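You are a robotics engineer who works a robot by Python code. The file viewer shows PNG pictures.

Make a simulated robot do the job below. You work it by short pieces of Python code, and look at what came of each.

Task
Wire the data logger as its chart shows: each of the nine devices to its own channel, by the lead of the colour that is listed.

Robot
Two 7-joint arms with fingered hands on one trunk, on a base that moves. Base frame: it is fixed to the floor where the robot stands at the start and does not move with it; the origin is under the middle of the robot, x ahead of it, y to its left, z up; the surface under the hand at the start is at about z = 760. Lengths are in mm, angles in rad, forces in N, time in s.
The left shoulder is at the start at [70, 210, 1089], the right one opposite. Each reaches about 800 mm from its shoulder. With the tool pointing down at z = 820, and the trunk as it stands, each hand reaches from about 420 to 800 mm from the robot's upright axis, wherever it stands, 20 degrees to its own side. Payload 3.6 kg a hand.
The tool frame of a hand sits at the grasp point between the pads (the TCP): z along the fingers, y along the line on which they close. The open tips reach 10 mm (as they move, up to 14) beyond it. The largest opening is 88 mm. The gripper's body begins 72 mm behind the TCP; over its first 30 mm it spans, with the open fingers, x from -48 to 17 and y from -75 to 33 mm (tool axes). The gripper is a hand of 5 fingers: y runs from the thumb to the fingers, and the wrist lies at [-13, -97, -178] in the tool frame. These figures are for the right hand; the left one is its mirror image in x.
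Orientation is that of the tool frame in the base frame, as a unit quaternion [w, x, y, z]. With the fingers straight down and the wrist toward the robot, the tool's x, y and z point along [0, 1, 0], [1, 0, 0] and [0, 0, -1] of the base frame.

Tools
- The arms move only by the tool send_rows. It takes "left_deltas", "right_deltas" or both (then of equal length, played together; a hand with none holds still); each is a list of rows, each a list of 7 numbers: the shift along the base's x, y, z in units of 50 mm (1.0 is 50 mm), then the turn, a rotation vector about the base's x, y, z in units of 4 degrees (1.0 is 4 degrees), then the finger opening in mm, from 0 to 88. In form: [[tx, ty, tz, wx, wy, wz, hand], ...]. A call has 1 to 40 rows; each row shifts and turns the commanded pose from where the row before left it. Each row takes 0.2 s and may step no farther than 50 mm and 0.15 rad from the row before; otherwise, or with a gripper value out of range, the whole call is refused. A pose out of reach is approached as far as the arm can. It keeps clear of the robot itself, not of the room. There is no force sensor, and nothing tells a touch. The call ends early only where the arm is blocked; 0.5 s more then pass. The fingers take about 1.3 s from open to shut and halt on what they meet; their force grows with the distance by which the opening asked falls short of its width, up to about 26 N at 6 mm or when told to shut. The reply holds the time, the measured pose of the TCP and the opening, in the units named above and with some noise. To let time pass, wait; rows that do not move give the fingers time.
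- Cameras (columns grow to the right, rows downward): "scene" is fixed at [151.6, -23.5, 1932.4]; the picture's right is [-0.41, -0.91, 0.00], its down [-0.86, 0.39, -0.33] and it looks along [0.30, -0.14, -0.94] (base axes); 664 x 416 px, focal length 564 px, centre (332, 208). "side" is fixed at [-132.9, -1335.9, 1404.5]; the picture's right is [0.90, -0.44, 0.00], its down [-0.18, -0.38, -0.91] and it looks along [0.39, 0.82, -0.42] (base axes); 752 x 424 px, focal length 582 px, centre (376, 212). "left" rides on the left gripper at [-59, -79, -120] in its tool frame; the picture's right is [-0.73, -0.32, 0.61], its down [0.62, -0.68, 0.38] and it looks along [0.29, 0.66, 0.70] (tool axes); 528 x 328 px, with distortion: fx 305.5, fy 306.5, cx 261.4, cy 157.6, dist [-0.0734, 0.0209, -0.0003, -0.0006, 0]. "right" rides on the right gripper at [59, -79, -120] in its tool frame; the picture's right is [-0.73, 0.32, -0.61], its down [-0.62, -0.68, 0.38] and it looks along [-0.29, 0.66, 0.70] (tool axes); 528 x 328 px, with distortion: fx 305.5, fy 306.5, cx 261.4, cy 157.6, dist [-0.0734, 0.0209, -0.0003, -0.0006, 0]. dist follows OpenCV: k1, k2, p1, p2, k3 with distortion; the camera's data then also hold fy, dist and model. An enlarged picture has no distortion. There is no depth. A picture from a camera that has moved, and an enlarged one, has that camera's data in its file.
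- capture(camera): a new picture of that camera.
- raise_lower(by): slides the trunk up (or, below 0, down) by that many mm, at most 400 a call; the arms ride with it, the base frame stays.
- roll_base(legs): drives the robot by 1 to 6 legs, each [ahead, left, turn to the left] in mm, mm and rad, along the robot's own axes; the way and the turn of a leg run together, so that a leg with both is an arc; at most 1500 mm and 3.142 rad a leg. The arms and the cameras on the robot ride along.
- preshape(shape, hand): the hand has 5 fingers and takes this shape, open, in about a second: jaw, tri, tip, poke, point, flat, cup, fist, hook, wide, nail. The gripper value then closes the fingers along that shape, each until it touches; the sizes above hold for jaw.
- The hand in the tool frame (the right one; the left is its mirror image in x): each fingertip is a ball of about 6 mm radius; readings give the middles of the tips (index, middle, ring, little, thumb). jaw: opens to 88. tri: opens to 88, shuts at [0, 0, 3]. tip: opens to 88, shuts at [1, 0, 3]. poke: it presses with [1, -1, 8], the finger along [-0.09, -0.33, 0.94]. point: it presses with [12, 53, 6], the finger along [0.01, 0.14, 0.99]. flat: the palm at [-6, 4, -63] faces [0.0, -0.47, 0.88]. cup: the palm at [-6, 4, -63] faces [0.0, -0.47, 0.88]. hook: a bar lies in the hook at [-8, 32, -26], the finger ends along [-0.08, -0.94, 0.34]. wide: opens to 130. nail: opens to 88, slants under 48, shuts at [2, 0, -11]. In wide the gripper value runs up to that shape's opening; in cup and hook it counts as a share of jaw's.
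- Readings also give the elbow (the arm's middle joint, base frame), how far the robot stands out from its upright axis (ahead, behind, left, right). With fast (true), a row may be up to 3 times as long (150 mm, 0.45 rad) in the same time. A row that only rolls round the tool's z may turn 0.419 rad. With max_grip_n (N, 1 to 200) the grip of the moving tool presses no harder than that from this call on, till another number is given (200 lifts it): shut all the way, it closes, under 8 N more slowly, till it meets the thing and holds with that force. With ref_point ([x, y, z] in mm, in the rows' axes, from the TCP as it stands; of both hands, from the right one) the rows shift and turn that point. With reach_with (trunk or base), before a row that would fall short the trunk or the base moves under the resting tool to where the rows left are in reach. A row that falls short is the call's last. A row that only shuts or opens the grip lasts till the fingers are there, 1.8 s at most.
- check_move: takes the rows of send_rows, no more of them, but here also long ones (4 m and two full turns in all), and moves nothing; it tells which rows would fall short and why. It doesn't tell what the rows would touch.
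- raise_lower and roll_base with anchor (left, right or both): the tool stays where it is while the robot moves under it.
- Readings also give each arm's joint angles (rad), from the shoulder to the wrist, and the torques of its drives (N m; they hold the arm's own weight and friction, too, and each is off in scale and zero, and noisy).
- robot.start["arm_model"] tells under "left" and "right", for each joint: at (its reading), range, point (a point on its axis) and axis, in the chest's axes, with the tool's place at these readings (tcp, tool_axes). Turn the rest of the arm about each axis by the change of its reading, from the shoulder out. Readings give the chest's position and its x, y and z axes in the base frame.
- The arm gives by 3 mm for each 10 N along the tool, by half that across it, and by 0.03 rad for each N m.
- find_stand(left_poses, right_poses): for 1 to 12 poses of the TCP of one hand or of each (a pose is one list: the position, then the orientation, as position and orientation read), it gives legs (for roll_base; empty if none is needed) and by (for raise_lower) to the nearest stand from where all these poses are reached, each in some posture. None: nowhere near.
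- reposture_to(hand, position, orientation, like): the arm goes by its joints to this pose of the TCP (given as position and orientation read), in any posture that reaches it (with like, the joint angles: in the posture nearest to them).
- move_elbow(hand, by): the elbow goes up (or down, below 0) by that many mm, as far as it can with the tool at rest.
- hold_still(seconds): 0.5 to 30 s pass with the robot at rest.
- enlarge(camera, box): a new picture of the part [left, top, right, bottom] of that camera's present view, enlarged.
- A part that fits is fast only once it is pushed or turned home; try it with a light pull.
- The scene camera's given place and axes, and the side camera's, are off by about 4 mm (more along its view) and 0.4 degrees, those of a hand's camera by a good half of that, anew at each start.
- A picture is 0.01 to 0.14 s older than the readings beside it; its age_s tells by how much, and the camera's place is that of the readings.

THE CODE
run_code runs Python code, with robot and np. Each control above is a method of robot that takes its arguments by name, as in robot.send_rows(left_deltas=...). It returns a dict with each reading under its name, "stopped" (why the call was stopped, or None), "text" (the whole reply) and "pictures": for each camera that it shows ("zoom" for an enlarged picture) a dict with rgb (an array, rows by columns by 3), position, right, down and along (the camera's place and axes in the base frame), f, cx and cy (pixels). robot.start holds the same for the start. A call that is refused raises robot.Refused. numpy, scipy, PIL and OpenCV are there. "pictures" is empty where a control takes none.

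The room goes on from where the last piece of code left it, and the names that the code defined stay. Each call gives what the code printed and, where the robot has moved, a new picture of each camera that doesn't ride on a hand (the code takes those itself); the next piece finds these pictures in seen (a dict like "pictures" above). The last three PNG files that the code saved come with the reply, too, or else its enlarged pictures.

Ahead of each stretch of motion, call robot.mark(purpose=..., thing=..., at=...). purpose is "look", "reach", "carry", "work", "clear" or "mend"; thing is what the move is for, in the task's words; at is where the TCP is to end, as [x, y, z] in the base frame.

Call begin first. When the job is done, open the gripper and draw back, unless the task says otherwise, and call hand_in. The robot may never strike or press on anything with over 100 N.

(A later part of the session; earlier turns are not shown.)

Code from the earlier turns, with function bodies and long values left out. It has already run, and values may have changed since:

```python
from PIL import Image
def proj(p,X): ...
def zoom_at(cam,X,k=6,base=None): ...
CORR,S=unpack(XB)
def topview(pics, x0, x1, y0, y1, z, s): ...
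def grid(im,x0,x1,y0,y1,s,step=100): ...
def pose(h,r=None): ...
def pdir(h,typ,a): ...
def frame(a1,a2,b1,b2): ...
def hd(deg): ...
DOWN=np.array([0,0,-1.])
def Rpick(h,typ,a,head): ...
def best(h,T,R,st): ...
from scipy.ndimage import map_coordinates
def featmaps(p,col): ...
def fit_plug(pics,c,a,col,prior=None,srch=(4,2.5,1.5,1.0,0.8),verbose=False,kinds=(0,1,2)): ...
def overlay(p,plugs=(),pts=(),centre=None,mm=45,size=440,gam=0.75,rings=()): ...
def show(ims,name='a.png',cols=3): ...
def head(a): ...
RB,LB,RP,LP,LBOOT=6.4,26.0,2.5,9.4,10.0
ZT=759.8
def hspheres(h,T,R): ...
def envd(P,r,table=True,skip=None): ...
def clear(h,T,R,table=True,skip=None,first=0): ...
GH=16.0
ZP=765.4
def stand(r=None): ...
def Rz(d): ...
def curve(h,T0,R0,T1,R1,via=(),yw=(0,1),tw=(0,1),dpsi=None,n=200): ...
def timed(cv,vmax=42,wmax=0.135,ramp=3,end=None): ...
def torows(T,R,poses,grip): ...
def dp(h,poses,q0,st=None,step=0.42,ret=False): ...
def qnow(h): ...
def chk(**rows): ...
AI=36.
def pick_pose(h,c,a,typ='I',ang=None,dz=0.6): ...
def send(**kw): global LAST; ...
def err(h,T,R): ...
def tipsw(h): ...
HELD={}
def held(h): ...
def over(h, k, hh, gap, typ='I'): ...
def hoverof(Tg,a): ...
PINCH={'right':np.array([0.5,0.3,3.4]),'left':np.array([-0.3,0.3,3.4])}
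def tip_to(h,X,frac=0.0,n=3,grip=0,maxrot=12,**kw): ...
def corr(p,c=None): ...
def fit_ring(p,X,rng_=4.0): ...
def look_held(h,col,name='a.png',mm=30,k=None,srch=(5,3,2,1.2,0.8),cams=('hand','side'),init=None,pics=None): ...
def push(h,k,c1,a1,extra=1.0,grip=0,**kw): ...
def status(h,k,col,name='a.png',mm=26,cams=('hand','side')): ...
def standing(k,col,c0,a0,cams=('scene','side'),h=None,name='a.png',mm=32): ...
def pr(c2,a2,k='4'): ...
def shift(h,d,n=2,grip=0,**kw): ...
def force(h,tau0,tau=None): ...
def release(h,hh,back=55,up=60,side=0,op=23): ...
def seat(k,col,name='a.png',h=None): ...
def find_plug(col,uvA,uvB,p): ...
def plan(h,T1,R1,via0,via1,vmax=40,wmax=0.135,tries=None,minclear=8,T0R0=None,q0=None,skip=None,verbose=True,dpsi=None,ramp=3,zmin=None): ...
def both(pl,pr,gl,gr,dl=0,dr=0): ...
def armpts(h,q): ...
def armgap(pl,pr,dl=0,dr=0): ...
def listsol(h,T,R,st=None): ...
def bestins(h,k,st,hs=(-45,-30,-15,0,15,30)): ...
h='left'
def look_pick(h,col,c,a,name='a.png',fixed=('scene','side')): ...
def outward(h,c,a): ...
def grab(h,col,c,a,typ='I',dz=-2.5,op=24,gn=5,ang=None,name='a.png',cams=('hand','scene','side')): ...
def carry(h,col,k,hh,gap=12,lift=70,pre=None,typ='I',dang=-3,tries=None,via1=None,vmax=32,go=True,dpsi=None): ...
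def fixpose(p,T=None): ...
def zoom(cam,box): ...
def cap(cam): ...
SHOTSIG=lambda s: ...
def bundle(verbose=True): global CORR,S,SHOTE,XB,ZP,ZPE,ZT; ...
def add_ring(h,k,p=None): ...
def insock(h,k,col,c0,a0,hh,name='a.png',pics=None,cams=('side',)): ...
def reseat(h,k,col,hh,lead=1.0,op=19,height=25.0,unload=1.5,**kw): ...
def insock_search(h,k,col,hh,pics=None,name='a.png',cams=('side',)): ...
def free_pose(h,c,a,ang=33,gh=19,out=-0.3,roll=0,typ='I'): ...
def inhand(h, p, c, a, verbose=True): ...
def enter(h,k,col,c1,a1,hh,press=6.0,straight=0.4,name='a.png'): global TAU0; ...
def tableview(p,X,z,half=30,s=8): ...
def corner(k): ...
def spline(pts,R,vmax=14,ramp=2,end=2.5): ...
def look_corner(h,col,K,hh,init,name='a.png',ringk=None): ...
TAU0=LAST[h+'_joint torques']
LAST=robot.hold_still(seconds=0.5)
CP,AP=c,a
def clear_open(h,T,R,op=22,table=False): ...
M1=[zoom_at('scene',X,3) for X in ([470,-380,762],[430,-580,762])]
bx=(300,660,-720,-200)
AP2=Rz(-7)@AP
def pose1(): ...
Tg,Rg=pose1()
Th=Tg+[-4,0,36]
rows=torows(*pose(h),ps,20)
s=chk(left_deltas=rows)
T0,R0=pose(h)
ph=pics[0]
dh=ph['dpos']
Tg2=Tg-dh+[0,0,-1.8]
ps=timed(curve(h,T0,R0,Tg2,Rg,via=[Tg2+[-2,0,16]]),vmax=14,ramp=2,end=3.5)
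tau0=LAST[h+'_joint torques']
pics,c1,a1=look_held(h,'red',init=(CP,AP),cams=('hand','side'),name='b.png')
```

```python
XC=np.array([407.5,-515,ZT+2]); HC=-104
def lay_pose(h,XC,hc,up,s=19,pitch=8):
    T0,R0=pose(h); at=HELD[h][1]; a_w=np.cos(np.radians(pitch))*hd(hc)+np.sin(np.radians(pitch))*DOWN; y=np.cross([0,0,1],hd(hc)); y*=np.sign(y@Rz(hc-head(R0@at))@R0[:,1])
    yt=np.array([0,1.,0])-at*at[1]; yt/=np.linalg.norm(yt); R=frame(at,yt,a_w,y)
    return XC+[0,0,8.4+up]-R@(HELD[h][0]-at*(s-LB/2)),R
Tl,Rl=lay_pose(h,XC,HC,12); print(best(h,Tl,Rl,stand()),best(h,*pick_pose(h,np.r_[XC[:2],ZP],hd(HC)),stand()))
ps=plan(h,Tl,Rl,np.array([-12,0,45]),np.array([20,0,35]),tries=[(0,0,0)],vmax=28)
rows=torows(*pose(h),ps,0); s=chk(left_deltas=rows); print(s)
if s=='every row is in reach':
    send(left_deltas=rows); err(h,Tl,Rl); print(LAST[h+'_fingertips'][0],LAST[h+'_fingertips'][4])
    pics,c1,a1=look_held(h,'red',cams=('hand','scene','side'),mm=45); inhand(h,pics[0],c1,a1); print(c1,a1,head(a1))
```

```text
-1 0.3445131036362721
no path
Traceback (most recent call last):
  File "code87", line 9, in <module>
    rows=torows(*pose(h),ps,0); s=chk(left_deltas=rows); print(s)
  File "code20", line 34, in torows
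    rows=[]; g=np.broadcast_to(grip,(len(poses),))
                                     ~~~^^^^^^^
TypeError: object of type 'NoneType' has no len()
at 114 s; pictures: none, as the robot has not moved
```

```python
for nm,X,hcs in [('pink',(407.5,-515),(-104,-115,-125)),('pink bend',(403,-564),(-125,-140,-155)),('white',(487,-328),(-140,-150,-165)),('white2',(462,-285),(-125,-140,-155)),('yellow',(430,-418),(-115,-130,-145))]:
    for hc in hcs:
        Xc=np.r_[X,ZT+2]; print(nm,hc,[round(float(best(h,*lay_pose(h,Xc,hc,0,pitch=pt),stand())),2) for pt in (8,0,-15,-30)],'regrip %.2f'%best(h,*pick_pose(h,np.r_[X,ZP],hd(hc)),stand()))
```

```text
pink -104 [-1.0, -1.0, 0.1, 0.23] regrip 0.34
pink -115 [-1.0, 0.04, 0.2, 0.38] regrip 0.54
pink -125 [0.01, 0.11, 0.3, 0.5] regrip 0.69
pink bend -125 [-1.0, 0.05, 0.23, 0.42] regrip 0.54
pink bend -140 [0.07, 0.16, 0.34, 0.45] regrip 0.53
pink bend -155 [0.2, 0.28, 0.38, 0.44] regrip 0.48
white -140 [0.3, 0.38, 0.43, 0.54] regrip 0.70
white -150 [0.36, 0.39, 0.48, 0.62] regrip 0.80
white -165 [0.38, 0.43, 0.56, 0.74] regrip 0.66
white2 -125 [0.1, 0.21, 0.26, 0.33] regrip 0.47
white2 -140 [0.23, 0.24, 0.31, 0.43] regrip 0.59
white2 -155 [0.24, 0.27, 0.38, 0.53] regrip 0.73
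yellow -115 [0.08, 0.16, 0.25, 0.42] regrip 0.46
yellow -130 [0.15, 0.23, 0.41, 0.47] regrip 0.55
yellow -145 [0.24, 0.34, 0.48, 0.55] regrip 0.68
at 114 s; pictures: none, as the robot has not moved
```

```python
HC=-119
Tl,Rl=lay_pose(h,XC,HC,16,pitch=-30); print(best(h,Tl,Rl,stand()))
ps=plan(h,Tl,Rl,np.array([-12,0,45]),np.array([20,0,30]),tries=[(0,0,0)],vmax=28)
rows=torows(*pose(h),ps,0); s=chk(left_deltas=rows); print(s)
if s=='every row is in reach':
    send(left_deltas=rows); err(h,Tl,Rl); print(LAST[h+'_fingertips'][0],LAST[h+'_fingertips'][4])
    pics,c1,a1=look_held(h,'red',cams=('hand','scene','side'),mm=45); inhand(h,pics[0],c1,a1); print(c1,a1,head(a1))
```

```text
0.4226416614387039
left rows 10 dp (0.28, 1.36) clear (15.6, 'dev', 1, 0) (0, 0, 0) (0, 1)
every row is in reach
left t=116.3 pos err [ 1.   -0.61  0.34] rot err deg [-0.19  0.02 -0.24] open 0.9 q [ 0.55  0.15 -1.39  1.9   0.14 -1.17  1.23] m=0.25 chest z 1164.3
[-0.3, 9.6, 4.7] [0.4, -11.6, 3.0]
fit [16, 11, 26] moved [ 0.37 -0.99 -1.98] tilt 122.5 deg
in hand: centre [ 6.43 -0.79  7.41] dir [-0.98  0.09 -0.16] angle -9.2, y 5.1
in hand: outward 1.4, pinch above front 6.9, angle -9.2, tips apart 21.3, reading error [ 0.73 -0.35 -1.36]
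[ 406.36 -521.17  787.83] [-0.4  -0.74  0.54] -118.31195117156751
at 116 s; pictures: scene, side, a.png
```

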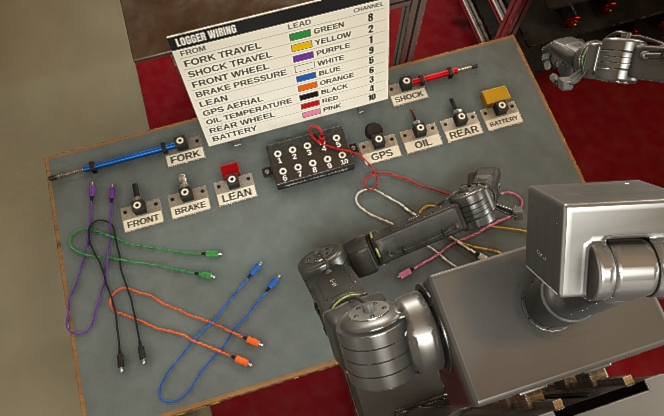

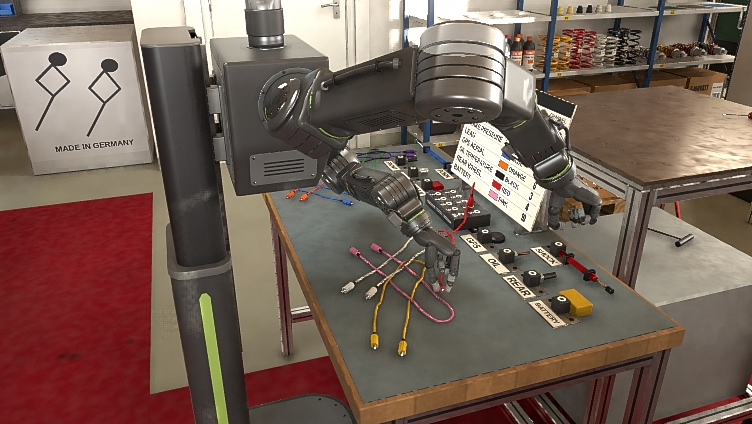

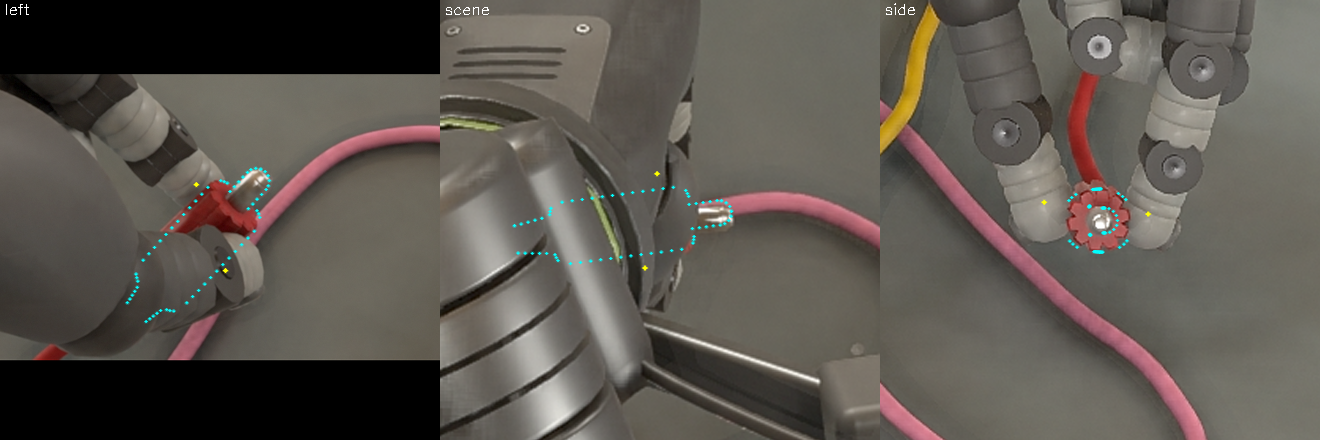

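```python
T0,R0=pose(h); G=c1+a1*6.1; D=np.r_[(XC+12*hd(HC))[:2],ZT+11.0]-G; print(D)
ps=spline([T0,T0+D*[1,1,0.5],T0+D],R0,vmax=8); tau0=LAST[h+'_joint torques']
send(left_deltas=torows(T0,R0,ps,0)); err(h,T0+D,R0); print('F',force(h,tau0),LAST[h+'_fingertips'][0],LAST[h+'_fingertips'][4])
c0=G+D-hd(HC)*6.1
pics,c1,a1=look_held(h,'red',cams=('hand','side'),mm=30,init=(c0,hd(HC))); inhand(h,pics[0],c1,a1); print(c1,a1,head(a1))
```

```text
[ -2.24   0.2  -20.03]
left t=117.7 pos err [-2.66  1.4  -1.87] rot err deg [0. 0. 0.] open 0.8 q [ 0.53  0.16 -1.41  1.86  0.11 -1.11  1.25] m=0.31 chest z 1164.3
F [-0.23  0.32 -0.91] [0.6, 8.5, 5.1] [0.7, -9.9, 3.0]
fit [18, 29] moved [-2.03  0.96 -2.79] tilt 105.2 deg
in hand: centre [6.36 0.06 4.9 ] dir [-0.99  0.01  0.14] angle 8.0, y 0.7
in hand: outward 0.2, pinch above front 8.0, angle 8.0, tips apart 18.5, reading error [ 0.81 -0.38 -1.46]
[ 402.61 -519.2   768.29] [-0.52 -0.81  0.26] -122.80944585918773
at 119 s; pictures: scene, side, a.png
```

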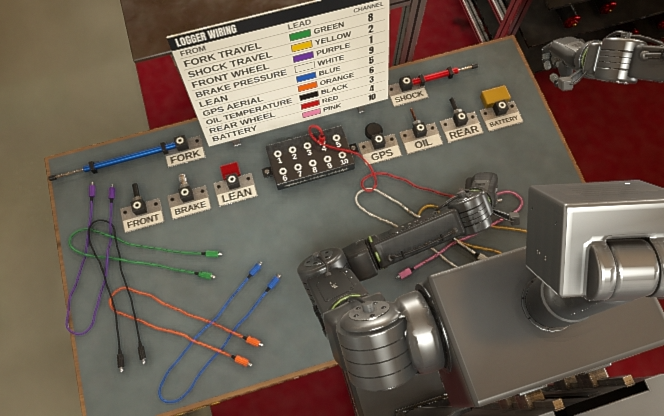

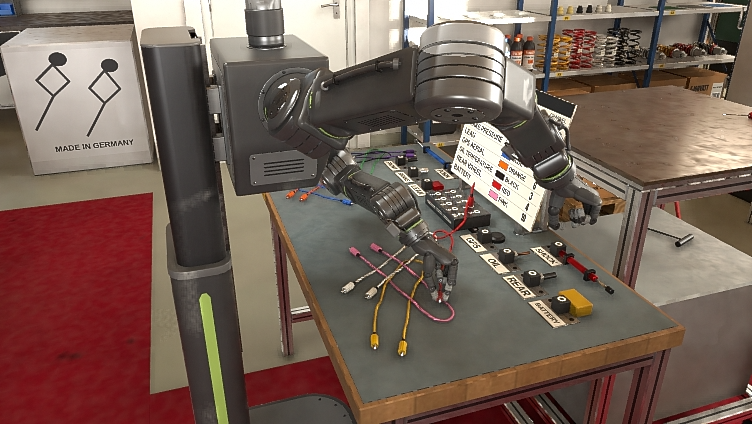

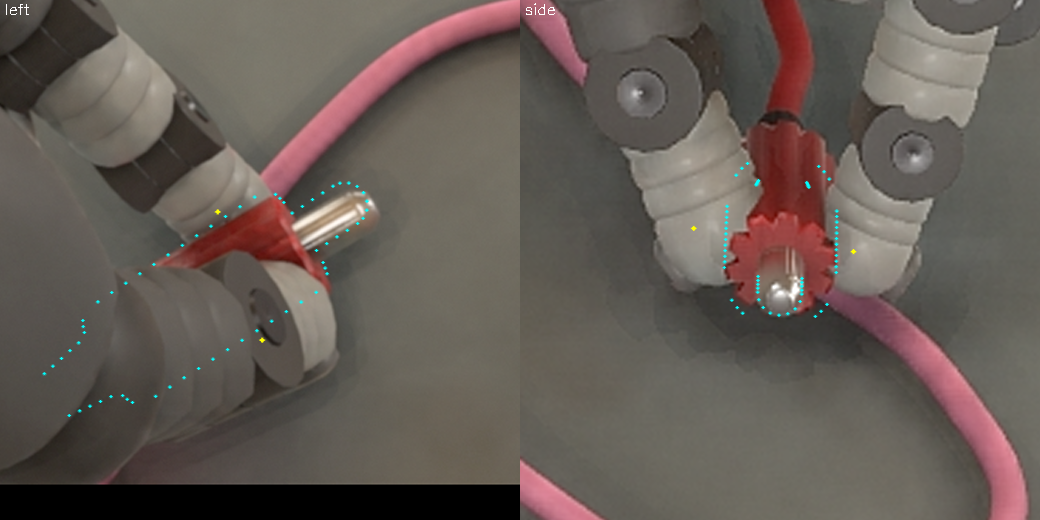

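```python
T0,R0=pose(h); m0=np.mean(tipsw(h),0); HC=-121; R1=Rpick(h,'I',33,HC); T1=m0-hd(HC)*10+[0,0,1.0]-R1@PINCH[h]
ps=[(T0,R0)]+timed(curve(h,T0,R0,T1,R1,via=[(T0+T1)/2+[0,0,4]]),vmax=6,wmax=0.07,ramp=2)
send(left_deltas=[[0,0,0,0,0,0,20]]); send(left_deltas=torows(T0,R0,ps[1:],20)); err(h,T1,R1); print(LAST[h+'_fingertips'][0],LAST[h+'_fingertips'][4])
def look_lying(h,col,c0,a0,name='a.png',cams=('scene','side')):
    pics=[zoom_at(h,c0,3)]+[zoom_at(cm,c0) for cm in cams]; use=[p for p in pics if p['cam']==h or abs(((c0-p['position'])/np.linalg.norm(c0-p['position']))@a0)<0.93]
    c,a,info=fit_plug(use,c0,a0,col,srch=(5,3,2,1.2,0.8),prior=lambda c2,a2:[(c2[2]-ZP-2.5)/2.5,a2[2]/0.2]); T,R=pose(h); m=np.mean(tipsw(h),0)
    G=c+a*((m-c)@a); print(info,c,'head %.1f pitch %.1f'%(head(a),np.degrees(np.arcsin(a[2]))),'| at pinch: raised %.1f, tips over axis %.1f, sideways %.1f, above front %.1f'%(G[2]-ZP,m[2]-G[2],(G-m)@R[:,1],LB/2+(c-m)@a))
    show([overlay(p,[(c,a)],pts=tipsw(h),mm=30) for p in pics],name); return c,a,pics
c,a,pics=look_lying(h,'red',np.r_[c1[:2],ZP+3],hd(HC))
```

```text
left t=124.7 pos err [ 0.83 -1.08 -0.89] rot err deg [ 0.47  0.09 -0.03] open 17.5 q [ 0.49  0.24 -1.35  1.87  0.21 -0.96  1.27] m=0.46 chest z 1164.3
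[0.5, 15.9, 4.3] [-0.6, -17.3, 3.0]
[11, 3, 9] [ 402.94 -519.98  769.19] head -113.8 pitch 0.1 | at pinch: raised 2.7, tips over axis 1.9, sideways 0.8, above front 18.3
at 125 s; pictures: scene, side, a.png
```

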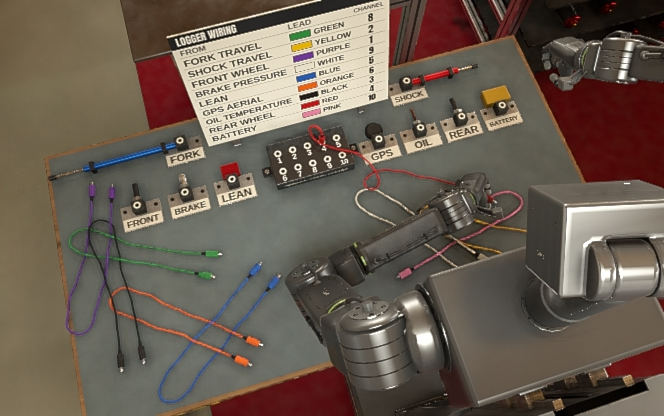

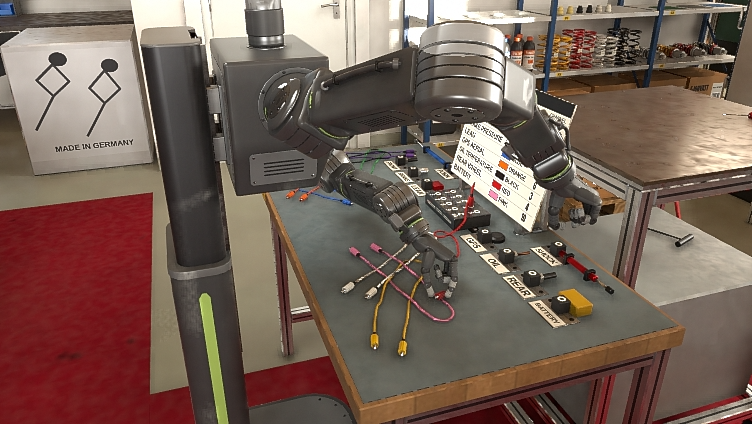

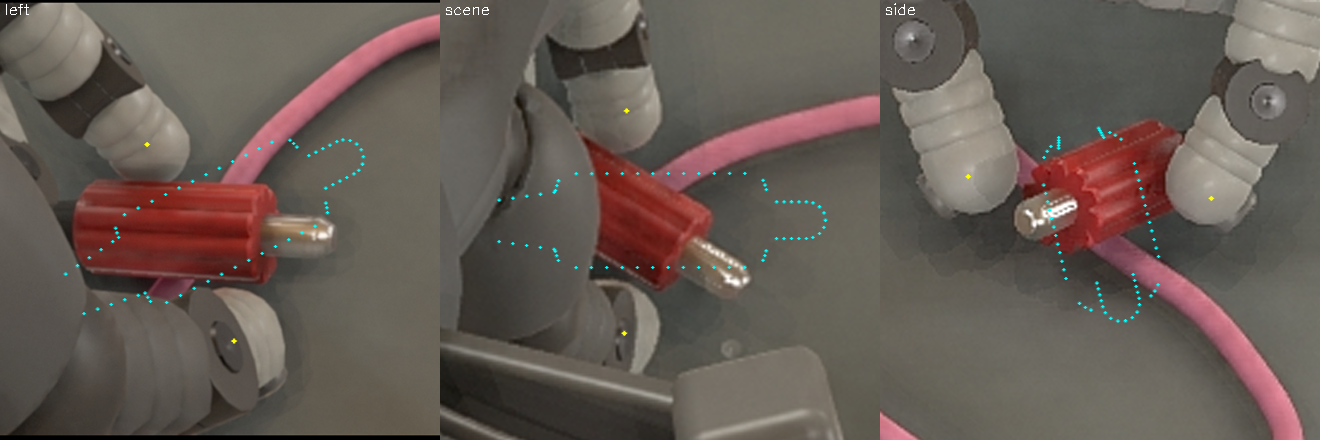

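```python
def search_plug(pics,c0,a0,col,sp=(8,8,3),sa=0.45,n=2500,iters=4,flatz=None):
    qs=[corr(p) for p in pics]; fm=[featmaps(p,col)[0] for p in pics]; rs=np.random.default_rng(1)
    ts=np.linspace(-11.5,11.5,8); 
    def score(C,A):
        sc=np.zeros(len(C))
        for q,fb in zip(qs,fm):
            v=C-q['position']; v/=np.linalg.norm(v,axis=1)[:,None]; n_=np.cross(A,v); n_/=np.linalg.norm(n_,axis=1)[:,None]+1e-9
            def val(P):
                uv=proj(q,P); return map_coordinates(fb,[uv[...,1],uv[...,0]],order=1)
            ax=C[:,None]+A[:,None]*ts[None,:,None]
            for s in (1,-1):
                i_=val(ax+s*n_[:,None]*5.0); o_=val(ax+s*n_[:,None]*8.0); sc+=(i_-o_*0.7).sum(1)
            sc+=0.5*val(ax).sum(1)
            for e in (1,-1):
                for w in (-4.5,4.5): sc-=1.2*val(C+e*A*(LB/2+2.5+6*np.abs((A*v).sum(1))[:,None])+n_*w)
        return sc
    C=np.array(c0)+rs.normal(size=(n,3))*sp; A=np.array(a0)+rs.normal(size=(n,3))*sa*np.array([1,1,0.5 if abs(a0[2])<0.7 else 1])
    for it in range(iters):
        if flatz is not None: C[:,2]=flatz; A[:,2]=0
        A/=np.linalg.norm(A,axis=1)[:,None]; sc=score(C,A); top=np.argsort(-sc)[:25]; cb,ab=C[top[0]].copy(),A[top[0]].copy(); j=top[rs.integers(0,25,n)]; f=0.35*0.55**it
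        C=C[j]+rs.normal(size=(n,3))*np.array(sp)*f; A=A[j]+rs.normal(size=(n,3))*sa*f
    return cb,ab
def look_lying(h,col,c0,a0,name='a.png',cams=('scene','side'),pics=None,search=True):
    pics=pics or [zoom_at(h,c0,3)]+[zoom_at(cm,c0) for cm in cams]
    if search: c0,a0=search_plug(pics,c0,a0,col,sp=(5,5,2.5))
    use=[p for p in pics if p['cam']==h or abs(((c0-p['position'])/np.linalg.norm(c0-p['position']))@a0)<0.9]
    c,a,info=fit_plug(use,c0,a0,col,srch=(3,2,1.2,0.8),prior=lambda c2,a2:[(c2[2]-ZP-2.5)/2.5,a2[2]/0.2]); T,R=pose(h); m=np.mean(tipsw(h),0)
    G=c+a*((m-c)@a); print(info,c,'head %.1f pitch %.1f'%(head(a),np.degrees(np.arcsin(a[2]))),'| centre raised %.1f, at pinch raised %.1f, tips over axis %.1f, sideways %.1f, above front %.1f'%(c[2]-ZP,G[2]-ZP,m[2]-G[2],(G-m)@R[:,1],LB/2+(c-m)@a))
    show([overlay(p,[(c,a)],pts=tipsw(h),mm=30) for p in pics],name); return c,a,pics
c,a,pics=look_lying(h,'red',c+[3,5,0],hd(-145),pics=pics)
```

```text
[32, 27, 43] [ 407.96 -514.06  769.98] head -154.7 pitch 13.1 | centre raised 3.5, at pinch raised 4.3, tips over axis 0.2, sideways 0.7, above front 9.3
at 125 s; pictures: a.png
```

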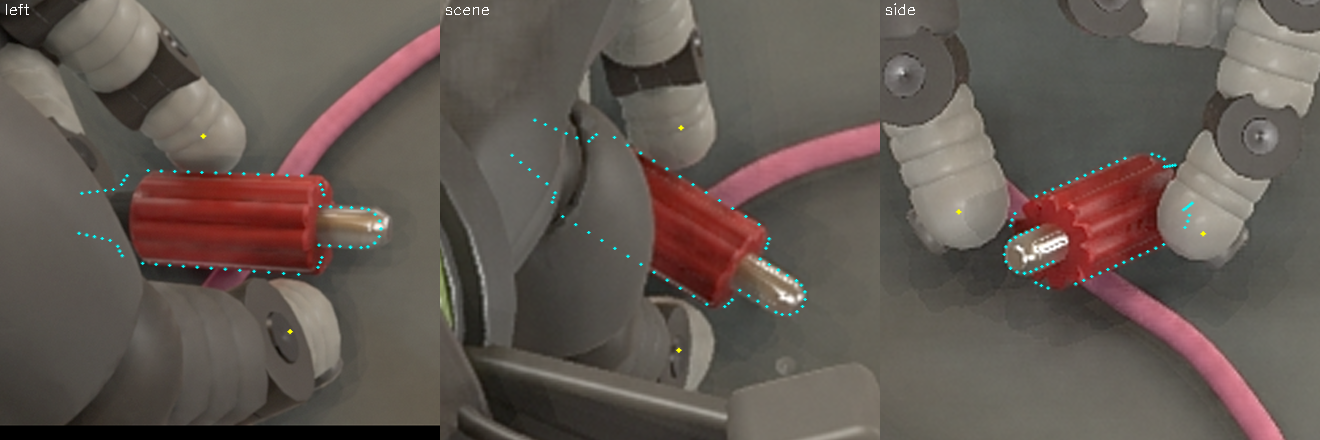

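```python
CP,AP=c.copy(),a.copy(); T0,R0=pose(h); R1=Rpick(h,'I',35,-152); G=CP-AP*4.3; m1=G+[0,0,-1.2]; T1=m1-R1@PINCH[h]
ps=timed(curve(h,T0,R0,T1,R1,via=[T0+[0,0,6],T1+[0,0,8]]),vmax=7,wmax=0.1,ramp=2); print(len(ps),dp(h,ps,qnow(h))); tau0=LAST[h+'_joint torques']
send(left_deltas=torows(T0,R0,ps,20)); err(h,T1,R1); print('F',force(h,tau0),[round(t[2]-ZT,1) for t in tipsw(h)])
c,a,pics=look_lying(h,'red',CP,AP,search=False)
```

```text
8 (0.63, 0.72)
left t=126.9 pos err [-0.34  0.08 -0.52] rot err deg [-0.05  0.14  0.04] open 17.5 q [ 0.89  0.26 -1.6   1.62  1.15 -0.58  0.53] m=0.66 chest z 1164.3
F [3.37 6.27 5.56] [np.float64(6.0), np.float64(8.6)]
[21, 41, 42] [ 408.28 -513.66  769.62] head -155.1 pitch 12.8 | centre raised 3.1, at pinch raised 2.4, tips over axis -1.5, sideways 0.3, above front 16.5
at 127 s; pictures: scene, side, a.png
```

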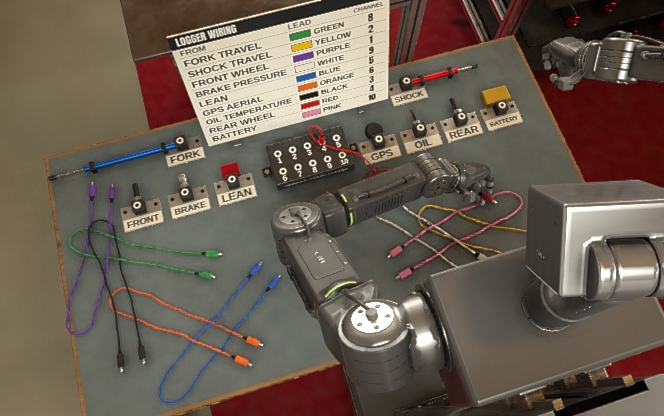

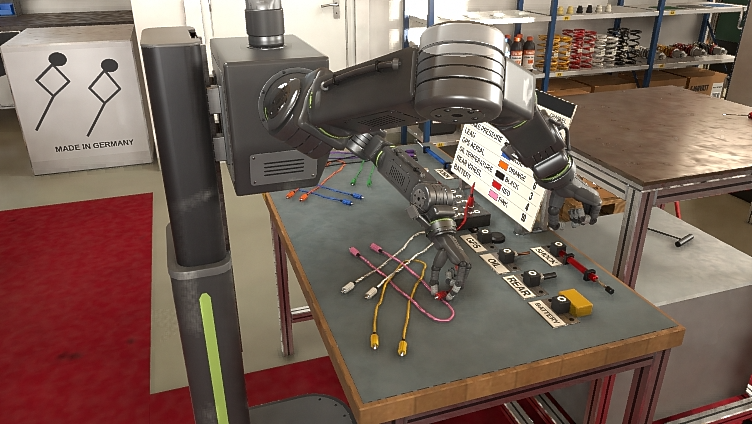

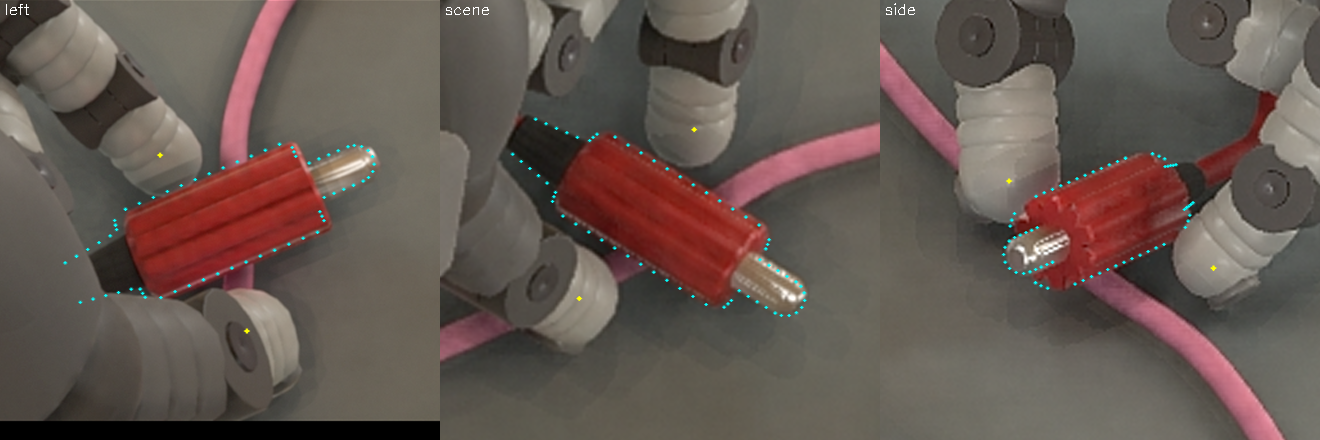

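```python
def look_in(h,col,init=None,name='a.png',cams=('scene','side'),mm=28,search=False):
    c,a=init or held(h); pics=[zoom_at(h,c,3)]+[zoom_at(cm,c) for cm in cams]
    if search: c,a=search_plug(pics,c,a,col,sp=(2.5,2.5,2.5),sa=0.25)
    use=[p for p in pics[1:] if abs(((c-p['position'])/np.linalg.norm(c-p['position']))@a)<0.9]
    T,R=pose(h); f=np.array(LAST[h+'_fingertips']); m=T+R@((f[0]+f[4])/2); y=R[:,1]; a0=a.copy()
    def pr(c2,a2):
        G=c2-a2*((c2-m)@a2); return [((G-m)@y)/1.5,(a2@y)/0.2,(a2-a0)@np.cross(y,a0)/0.3]
    cw,aw,i1=fit_plug(pics[:1]+use,c,a,col,prior=pr,srch=(4,3,2,1.2,0.8))
    v=cw-pics[0]['position']; v/=np.linalg.norm(v)
    ch,ah,i2=fit_plug(pics[:1],cw,aw,col,prior=lambda c2,a2:[((c2-cw)@v)/0.3,((a2-aw)@v)/0.01],srch=(3,2,1.2,0.8))
    ct,at,out,dh3=inhand(h,pics[0],ch,ah); HELD[h]=(ct,at); print(i1,i2,'world',cw,'head %.1f pitch %.1f'%(head(aw),np.degrees(np.arcsin(aw[2]))))
    show([overlay(pics[0],[(ch,ah)],pts=tipsw(h),mm=mm)]+[overlay(p,[(cw,aw)],pts=tipsw(h),mm=mm) for p in pics[1:]],name); return cw,aw,out
send(left_deltas=[[0,0,0,0,0,0,0],[0,0,0.6/50,0,0,0,0],[0,0,0.8/50,0,0,0,0],[0,0,3/50,0,0,0,0],[0,0,4/50,0,0,0,0]],max_grip_n=5); print(LAST[h+'_fingertips'][0],LAST[h+'_fingertips'][4],LAST['time'])
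c1,a1,out=look_in(h,'red',init=(c+[0,0,6],a),search=True)
```

```text
[-0.5, 7.7, 5.2] [0.0, -12.8, 4.3] 129.1
in hand: outward -4.5, pinch above front 16.8, angle 23.1, tips apart 20.5, reading error [ 0.15 -0.88 -1.46]
[22, 33, 32] [40] world [ 407.49 -510.99  779.26] head -156.9 pitch 12.0
at 129 s; pictures: scene, side, a.png
```

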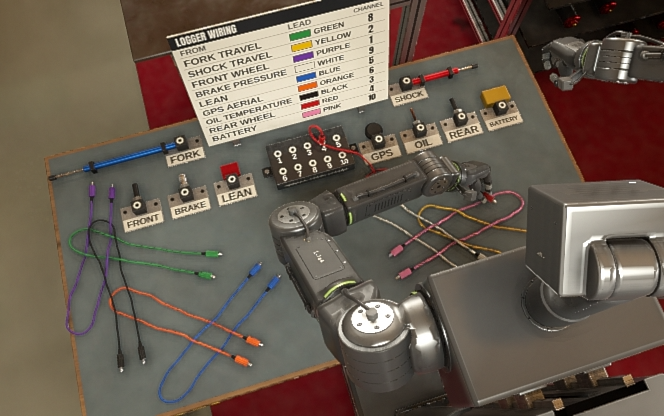

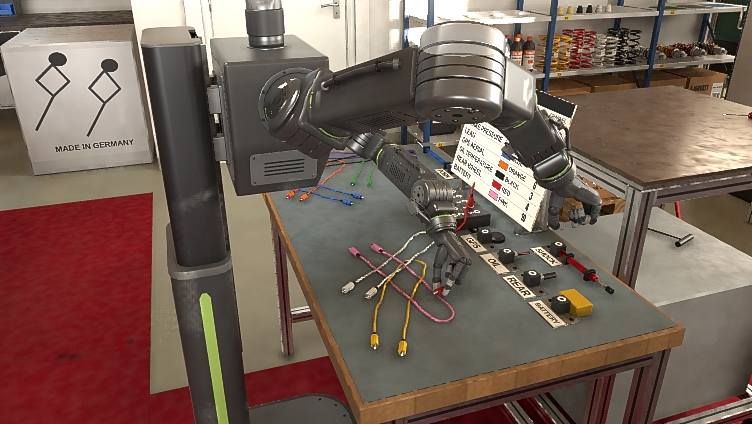

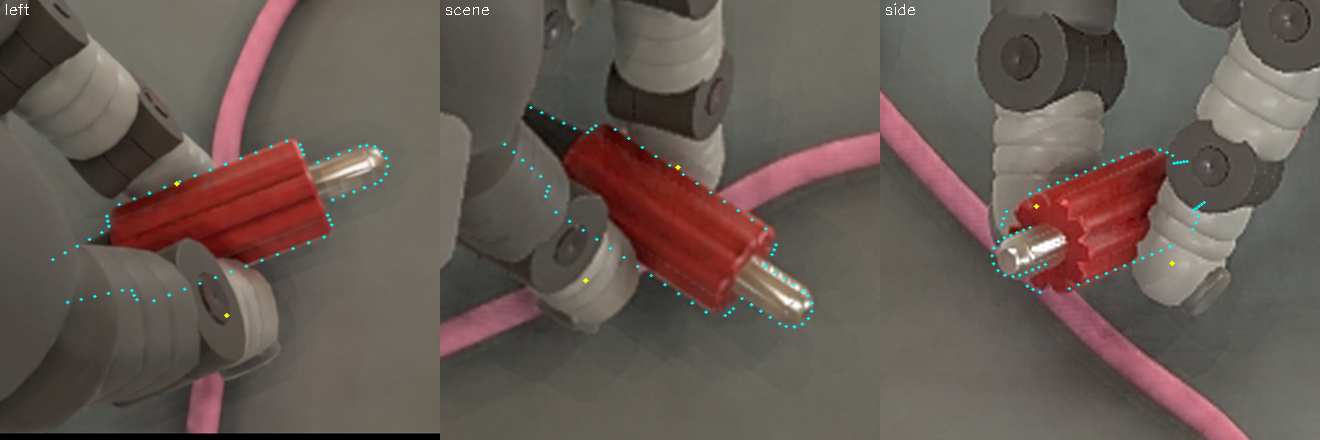

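```python
robot.mark(purpose='carry',thing='red lead to the rear wheel socket',at=(S['rear']+[0,0,18]).round(0).tolist())
def look_sock(h,col,k,init=None,name='a.png',mm=28,cams=('side',),search=False):
    c,a=init or held(h); pics=[zoom_at(h,c+a*8,3)]+[zoom_at(cm,c+a*8) for cm in cams]
    rr=fit_ring(pics[0],S[k],4.5); dh=pics[0].get('dpos',np.zeros(3)); c=c+(dh if init is None else 0)
    if search: c,a=search_plug(pics,c,a,col,sp=(2.5,2.5,2),sa=0.15)
    T,R=pose(h); f=np.array(LAST[h+'_fingertips']); m=T+dh+R@((f[0]+f[4])/2); y=R[:,1]
    def pr(c2,a2):
        G=c2-a2*((c2-m)@a2); return [((G-m)@y)/1.5,(a2@y)/0.25]
    c1,a1,info=fit_plug(pics,c,a,col,prior=pr,srch=(4,3,2,1.2,0.8)); ct,at,out,dh3=inhand(h,pics[0],c1,a1); HELD[h]=(R.T@(c1-T),R.T@a1)
    print('ring',rr,info,'tip - socket',c1+a1*(LB/2+LP)-S[k],'tilt %.1f'%np.degrees(np.arccos(-a1[2])),a1)
    show([overlay(p,[(c1,a1)],pts=[t+dh3 for t in tipsw(h)],mm=mm,centre=c1+a1*8,rings=[S[k]],size=500 if len(pics)<3 else 440) for p in pics],name); return c1,a1
def carry(h,col,k,hh,gap=10,lift=70,pre=None,typ='I',dang=-2,tries=None,via1=None,vmax=32,go=True,dpsi=None,amin=20,**kw):
    save=HELD[h]; s=np.sign(save[1][0]); ang=max(np.radians(amin),np.arctan2(save[1][2],abs(save[1][0]))+np.radians(dang))
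    HELD[h]=(save[0],np.array([s*np.cos(ang),save[1][1]*0.5,np.sin(ang)])); Tv,Rv=over(h,k,hh,gap,typ); HELD[h]=save
    ps=plan(h,Tv,Rv,np.array([0,0,lift]) if pre is None else np.array(pre),-hd(hh)*35+[0,0,60] if via1 is None else np.array(via1),vmax=vmax,tries=tries,ramp=3.5,dpsi=dpsi)
    rows=torows(*pose(h),ps,0); s=chk(**{h+'_deltas':rows}); print(s,'end clear',clear(h,Tv-[0,0,gap+LP],Rv))
    if go and s.endswith('every row is in reach'):
        send(**{h+'_deltas':rows},**kw); err(h,Tv,Rv); print(LAST[h+'_fingertips'][0],LAST[h+'_fingertips'][4])
        return look_sock(h,col,k,mm=32,search=True)
    return ps
c1,a1=carry(h,'red','rear',-35,lift=60,tries=[(0,0,0)],max_grip_n=6)
```

```text
left rows 20 dp (0.52, 1.35) clear (30.4, 'table', 7, 0) (0, 0, 0) (0, 1)
every row is in reach end clear (10.9, 'dev', 7)
left t=133.7 pos err [-0.89 -1.5   0.31] rot err deg [ 0.14 -0.01  0.27] open 0.2 q [ 0.94  0.19 -1.58  1.36 -0.21 -0.07 -0.11] m=0.59 chest z 1165.9
[-0.7, 7.6, 4.2] [-0.4, -11.1, 3.2]
in hand: outward -3.1, pinch above front 16.9, angle 22.4, tips apart 18.7, reading error [ 0.93  0.91 -0.88]
ring (array([-1.28, -0.8 ]), 0.97) [35, 25] tip - socket [-0.24 -2.33  9.59] tilt 1.9 [ 0.   -0.03 -1.  ]
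at 134 s; pictures: scene, side, a.png
```

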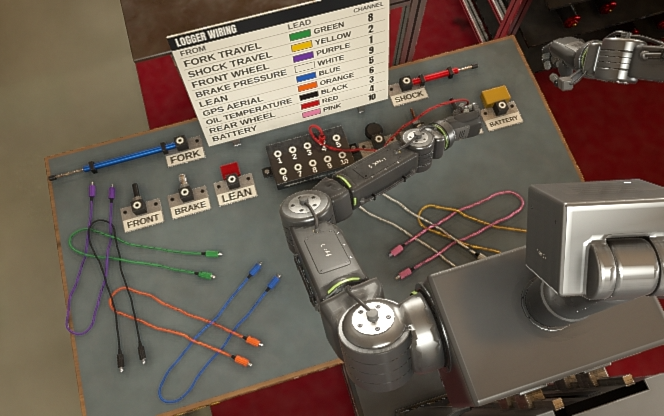

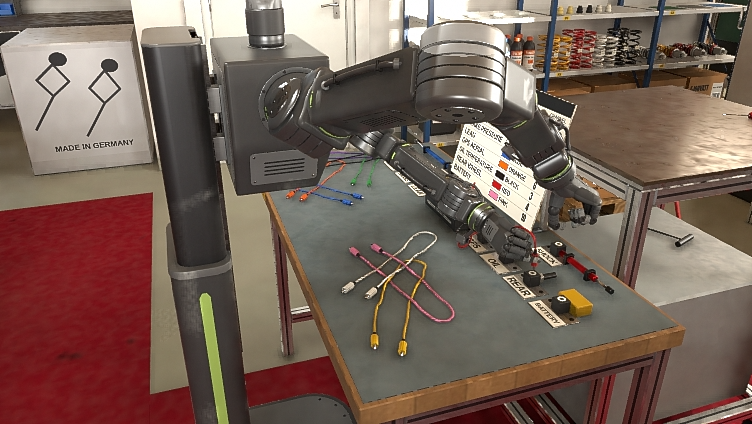

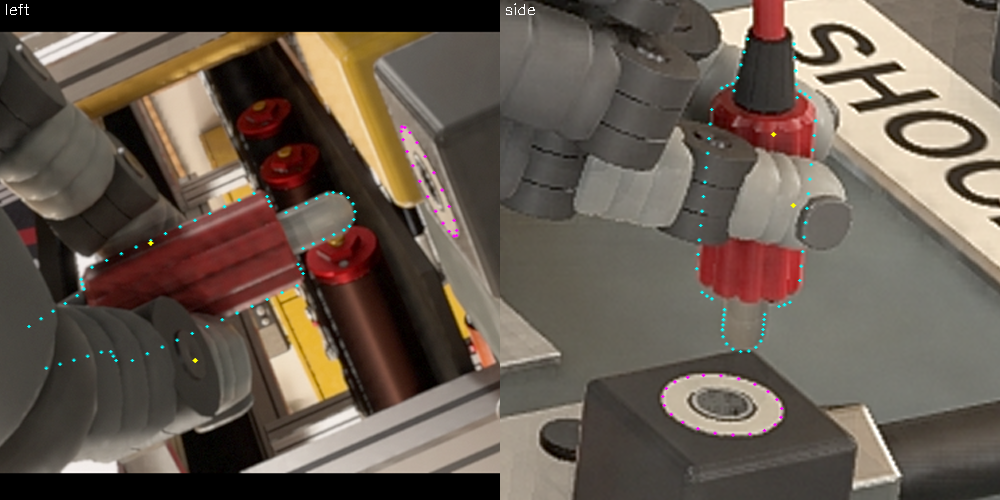

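```python
robot.mark(purpose='work',thing='red plug into the rear wheel socket',at=(S['rear']+[0,0,18]).round(0).tolist())
tip_to(h,S['rear']+[0,0,2.5],frac=0,n=3)
c1,a1=look_sock(h,'red','rear')
```

```text
left t=134.7 pos err [ 1.16  0.07 -0.31] rot err deg [ 0.1  -0.1  -0.21] open 0.2 q [ 0.92  0.19 -1.57  1.34 -0.22 -0.05 -0.12] m=0.59 chest z 1165.9
[-1.0, 6.0, 3.5] [-0.4, -11.1, 3.2] [16.35, -2.09, 4.98, 2.51, -0.09, 0.09, -0.02]
in hand: outward -7.1, pinch above front 17.0, angle 23.7, tips apart 17.1, reading error [ 0.67 -2.28 -0.04]
ring (array([-0.04,  0.4 ]), 0.87) [28, 36] tip - socket [-1.39  0.2   2.65] tilt 2.6 [ 0.04 -0.03 -1.  ]
at 135 s; pictures: scene, side, a.png
```

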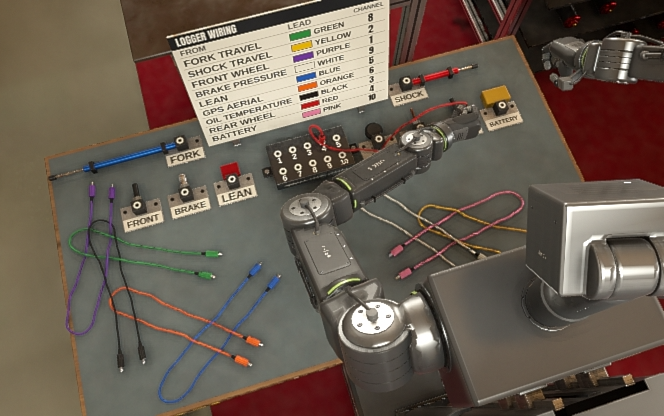

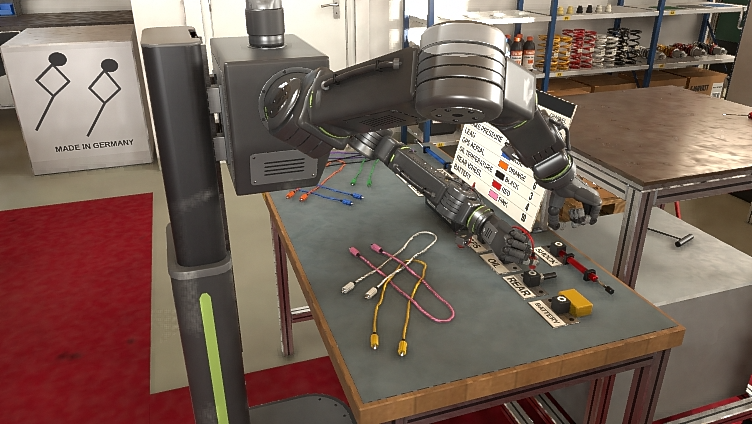

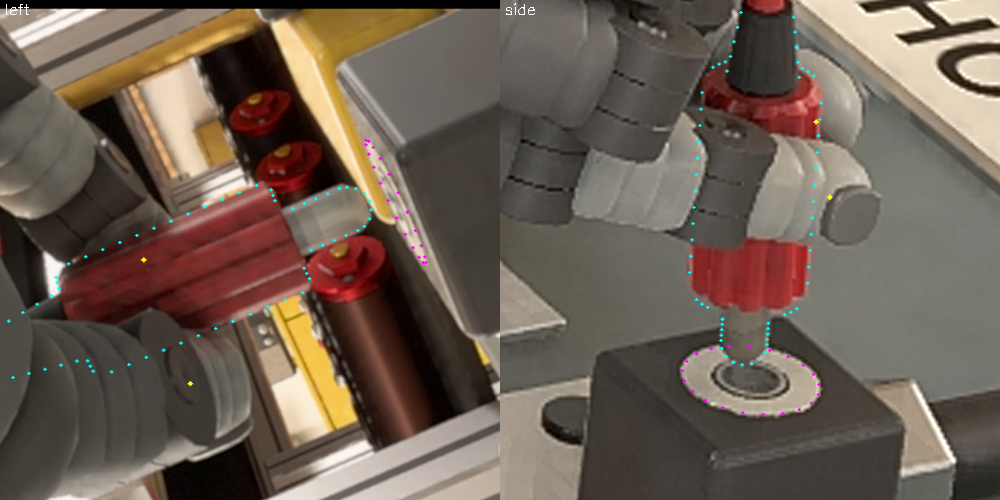

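```python
import inspect
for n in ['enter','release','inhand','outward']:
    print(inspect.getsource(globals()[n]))
print(PINCH,GH,AI)
c1,a1=look_sock(h,'red','rear',mm=28)
```

```text
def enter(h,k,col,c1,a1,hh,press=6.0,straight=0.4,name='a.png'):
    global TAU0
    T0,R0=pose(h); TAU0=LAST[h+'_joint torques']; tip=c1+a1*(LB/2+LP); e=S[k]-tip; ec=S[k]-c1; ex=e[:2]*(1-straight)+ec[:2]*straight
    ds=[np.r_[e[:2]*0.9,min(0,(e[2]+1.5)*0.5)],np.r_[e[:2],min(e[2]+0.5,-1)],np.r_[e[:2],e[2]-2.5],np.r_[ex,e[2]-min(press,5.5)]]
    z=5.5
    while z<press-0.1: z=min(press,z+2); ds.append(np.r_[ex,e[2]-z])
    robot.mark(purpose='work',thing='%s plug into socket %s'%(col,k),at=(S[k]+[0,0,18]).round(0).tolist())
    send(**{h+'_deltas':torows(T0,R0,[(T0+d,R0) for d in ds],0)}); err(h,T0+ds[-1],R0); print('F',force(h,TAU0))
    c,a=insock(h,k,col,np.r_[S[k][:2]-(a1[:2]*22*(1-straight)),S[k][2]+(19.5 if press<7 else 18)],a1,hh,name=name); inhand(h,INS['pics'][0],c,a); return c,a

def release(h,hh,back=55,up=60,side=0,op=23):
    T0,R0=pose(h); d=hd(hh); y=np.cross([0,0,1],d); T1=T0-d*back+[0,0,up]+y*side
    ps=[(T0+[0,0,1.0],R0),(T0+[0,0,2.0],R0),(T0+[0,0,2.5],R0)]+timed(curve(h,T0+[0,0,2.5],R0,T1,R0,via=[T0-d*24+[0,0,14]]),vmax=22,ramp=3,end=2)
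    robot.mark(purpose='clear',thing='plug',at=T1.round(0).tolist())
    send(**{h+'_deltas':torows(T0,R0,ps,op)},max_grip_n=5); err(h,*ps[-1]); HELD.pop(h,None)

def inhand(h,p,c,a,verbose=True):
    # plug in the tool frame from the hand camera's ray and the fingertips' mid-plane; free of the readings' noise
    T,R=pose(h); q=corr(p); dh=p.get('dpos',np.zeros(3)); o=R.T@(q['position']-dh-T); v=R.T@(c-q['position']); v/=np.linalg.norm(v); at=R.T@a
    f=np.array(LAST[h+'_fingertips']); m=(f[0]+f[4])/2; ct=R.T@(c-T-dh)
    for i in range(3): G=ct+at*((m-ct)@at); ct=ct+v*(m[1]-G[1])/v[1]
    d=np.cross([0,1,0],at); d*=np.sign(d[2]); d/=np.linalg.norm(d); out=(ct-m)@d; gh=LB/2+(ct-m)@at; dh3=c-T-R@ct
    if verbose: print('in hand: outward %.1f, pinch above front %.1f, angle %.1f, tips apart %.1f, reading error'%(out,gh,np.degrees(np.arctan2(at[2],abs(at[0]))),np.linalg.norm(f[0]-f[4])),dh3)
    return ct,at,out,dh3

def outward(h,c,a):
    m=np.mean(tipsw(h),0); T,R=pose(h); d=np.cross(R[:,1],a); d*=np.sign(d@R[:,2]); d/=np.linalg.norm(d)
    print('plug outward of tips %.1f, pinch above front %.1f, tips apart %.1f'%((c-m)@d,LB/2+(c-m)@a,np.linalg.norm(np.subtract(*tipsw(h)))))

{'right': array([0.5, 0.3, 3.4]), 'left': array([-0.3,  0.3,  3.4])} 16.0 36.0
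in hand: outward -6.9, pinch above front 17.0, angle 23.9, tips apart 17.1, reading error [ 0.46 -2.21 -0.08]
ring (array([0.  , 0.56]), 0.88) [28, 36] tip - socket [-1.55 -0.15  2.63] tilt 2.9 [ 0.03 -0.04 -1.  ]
at 135 s; pictures: a.png
```

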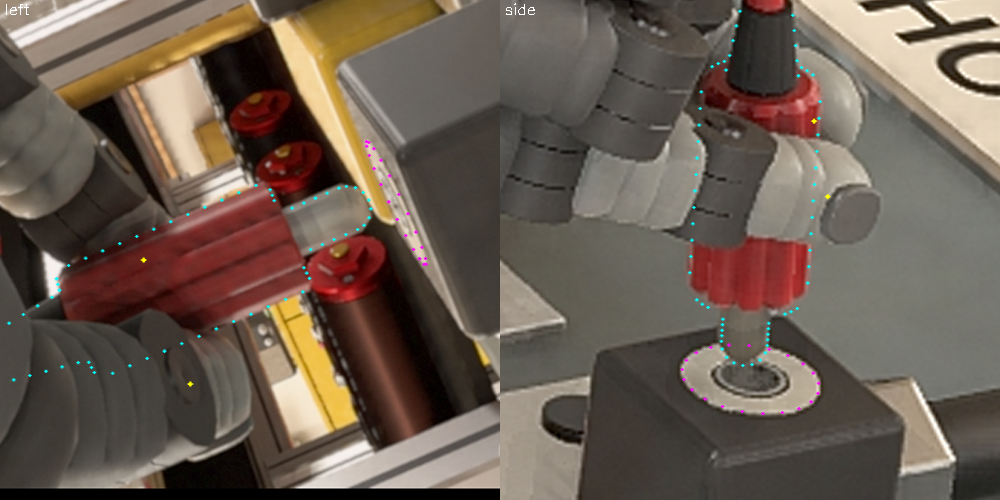

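```python
c2,a2=enter(h,'rear','red',c1,a1,-35,press=6.0,straight=0.7)
```

```text
left t=136.6 pos err [-0.56 -0.84  2.83] rot err deg [0. 0. 0.] open 0.2 q [ 0.9   0.18 -1.55  1.3  -0.23 -0.02 -0.13] m=0.58 chest z 1166.0
F [-1.16  1.4  -2.94]
ring (array([1.54, 3.3 ]), 0.65) [20, 25] gap 8.0 lean (d,left) deg [-6.6 -7.7] | pinch above front 15.9, plug outward of tips -5.3 | tips-socket (d,left,z) [ 2.32 -2.74 24.45]
in hand: outward -7.9, pinch above front 16.0, angle 27.7, tips apart 14.3, reading error [-2.34 -3.5   0.25]
at 137 s; pictures: scene, side, a.png
```

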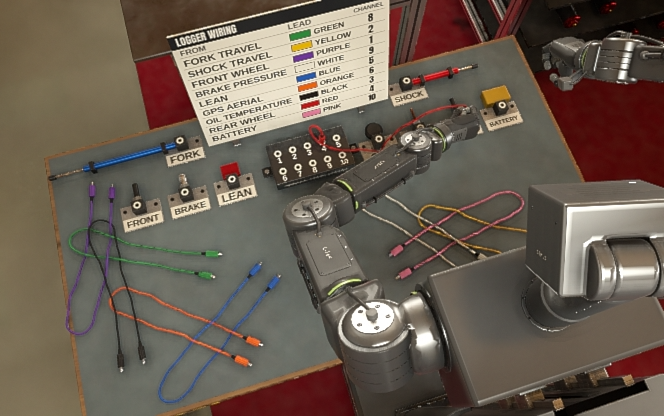

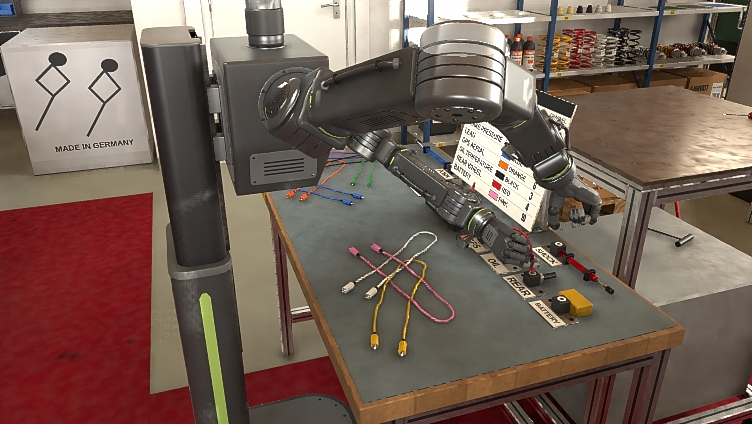

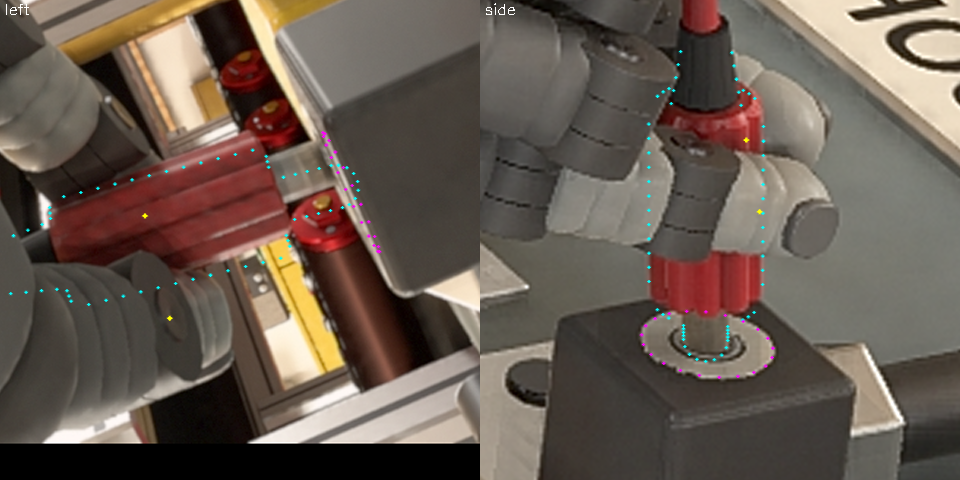

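```python
shift(h,[0,0,-9],n=4,max_grip_n=11); print('F',force(h,TAU0))
c2,a2=insock(h,'rear','red',S['rear']+[0,0,15],DOWN,-35)
```

```text
left t=137.9 pos err [ 0.4 -0.2  3.5] rot err deg [-0.24 -0.02  0.14] open 0.2 q [ 0.88  0.16 -1.53  1.28 -0.24 -0.   -0.14] m=0.57 chest z 1165.5
[-0.8, 5.2, 3.6] [3.0, -6.2, 2.0] [7.21, 0.71, -0.3, -0.65, 0.41, -0.52, 0.24]
F [ -2.27   0.15 -14.55]
ring (array([1.94, 3.1 ]), 0.62) [4, 16] gap 0.7 lean (d,left) deg [-7.   1.8] | pinch above front 19.1, plug outward of tips -5.6 | tips-socket (d,left,z) [ 2.93 -3.95 20.5 ]
at 138 s; pictures: scene, side, a.png
```

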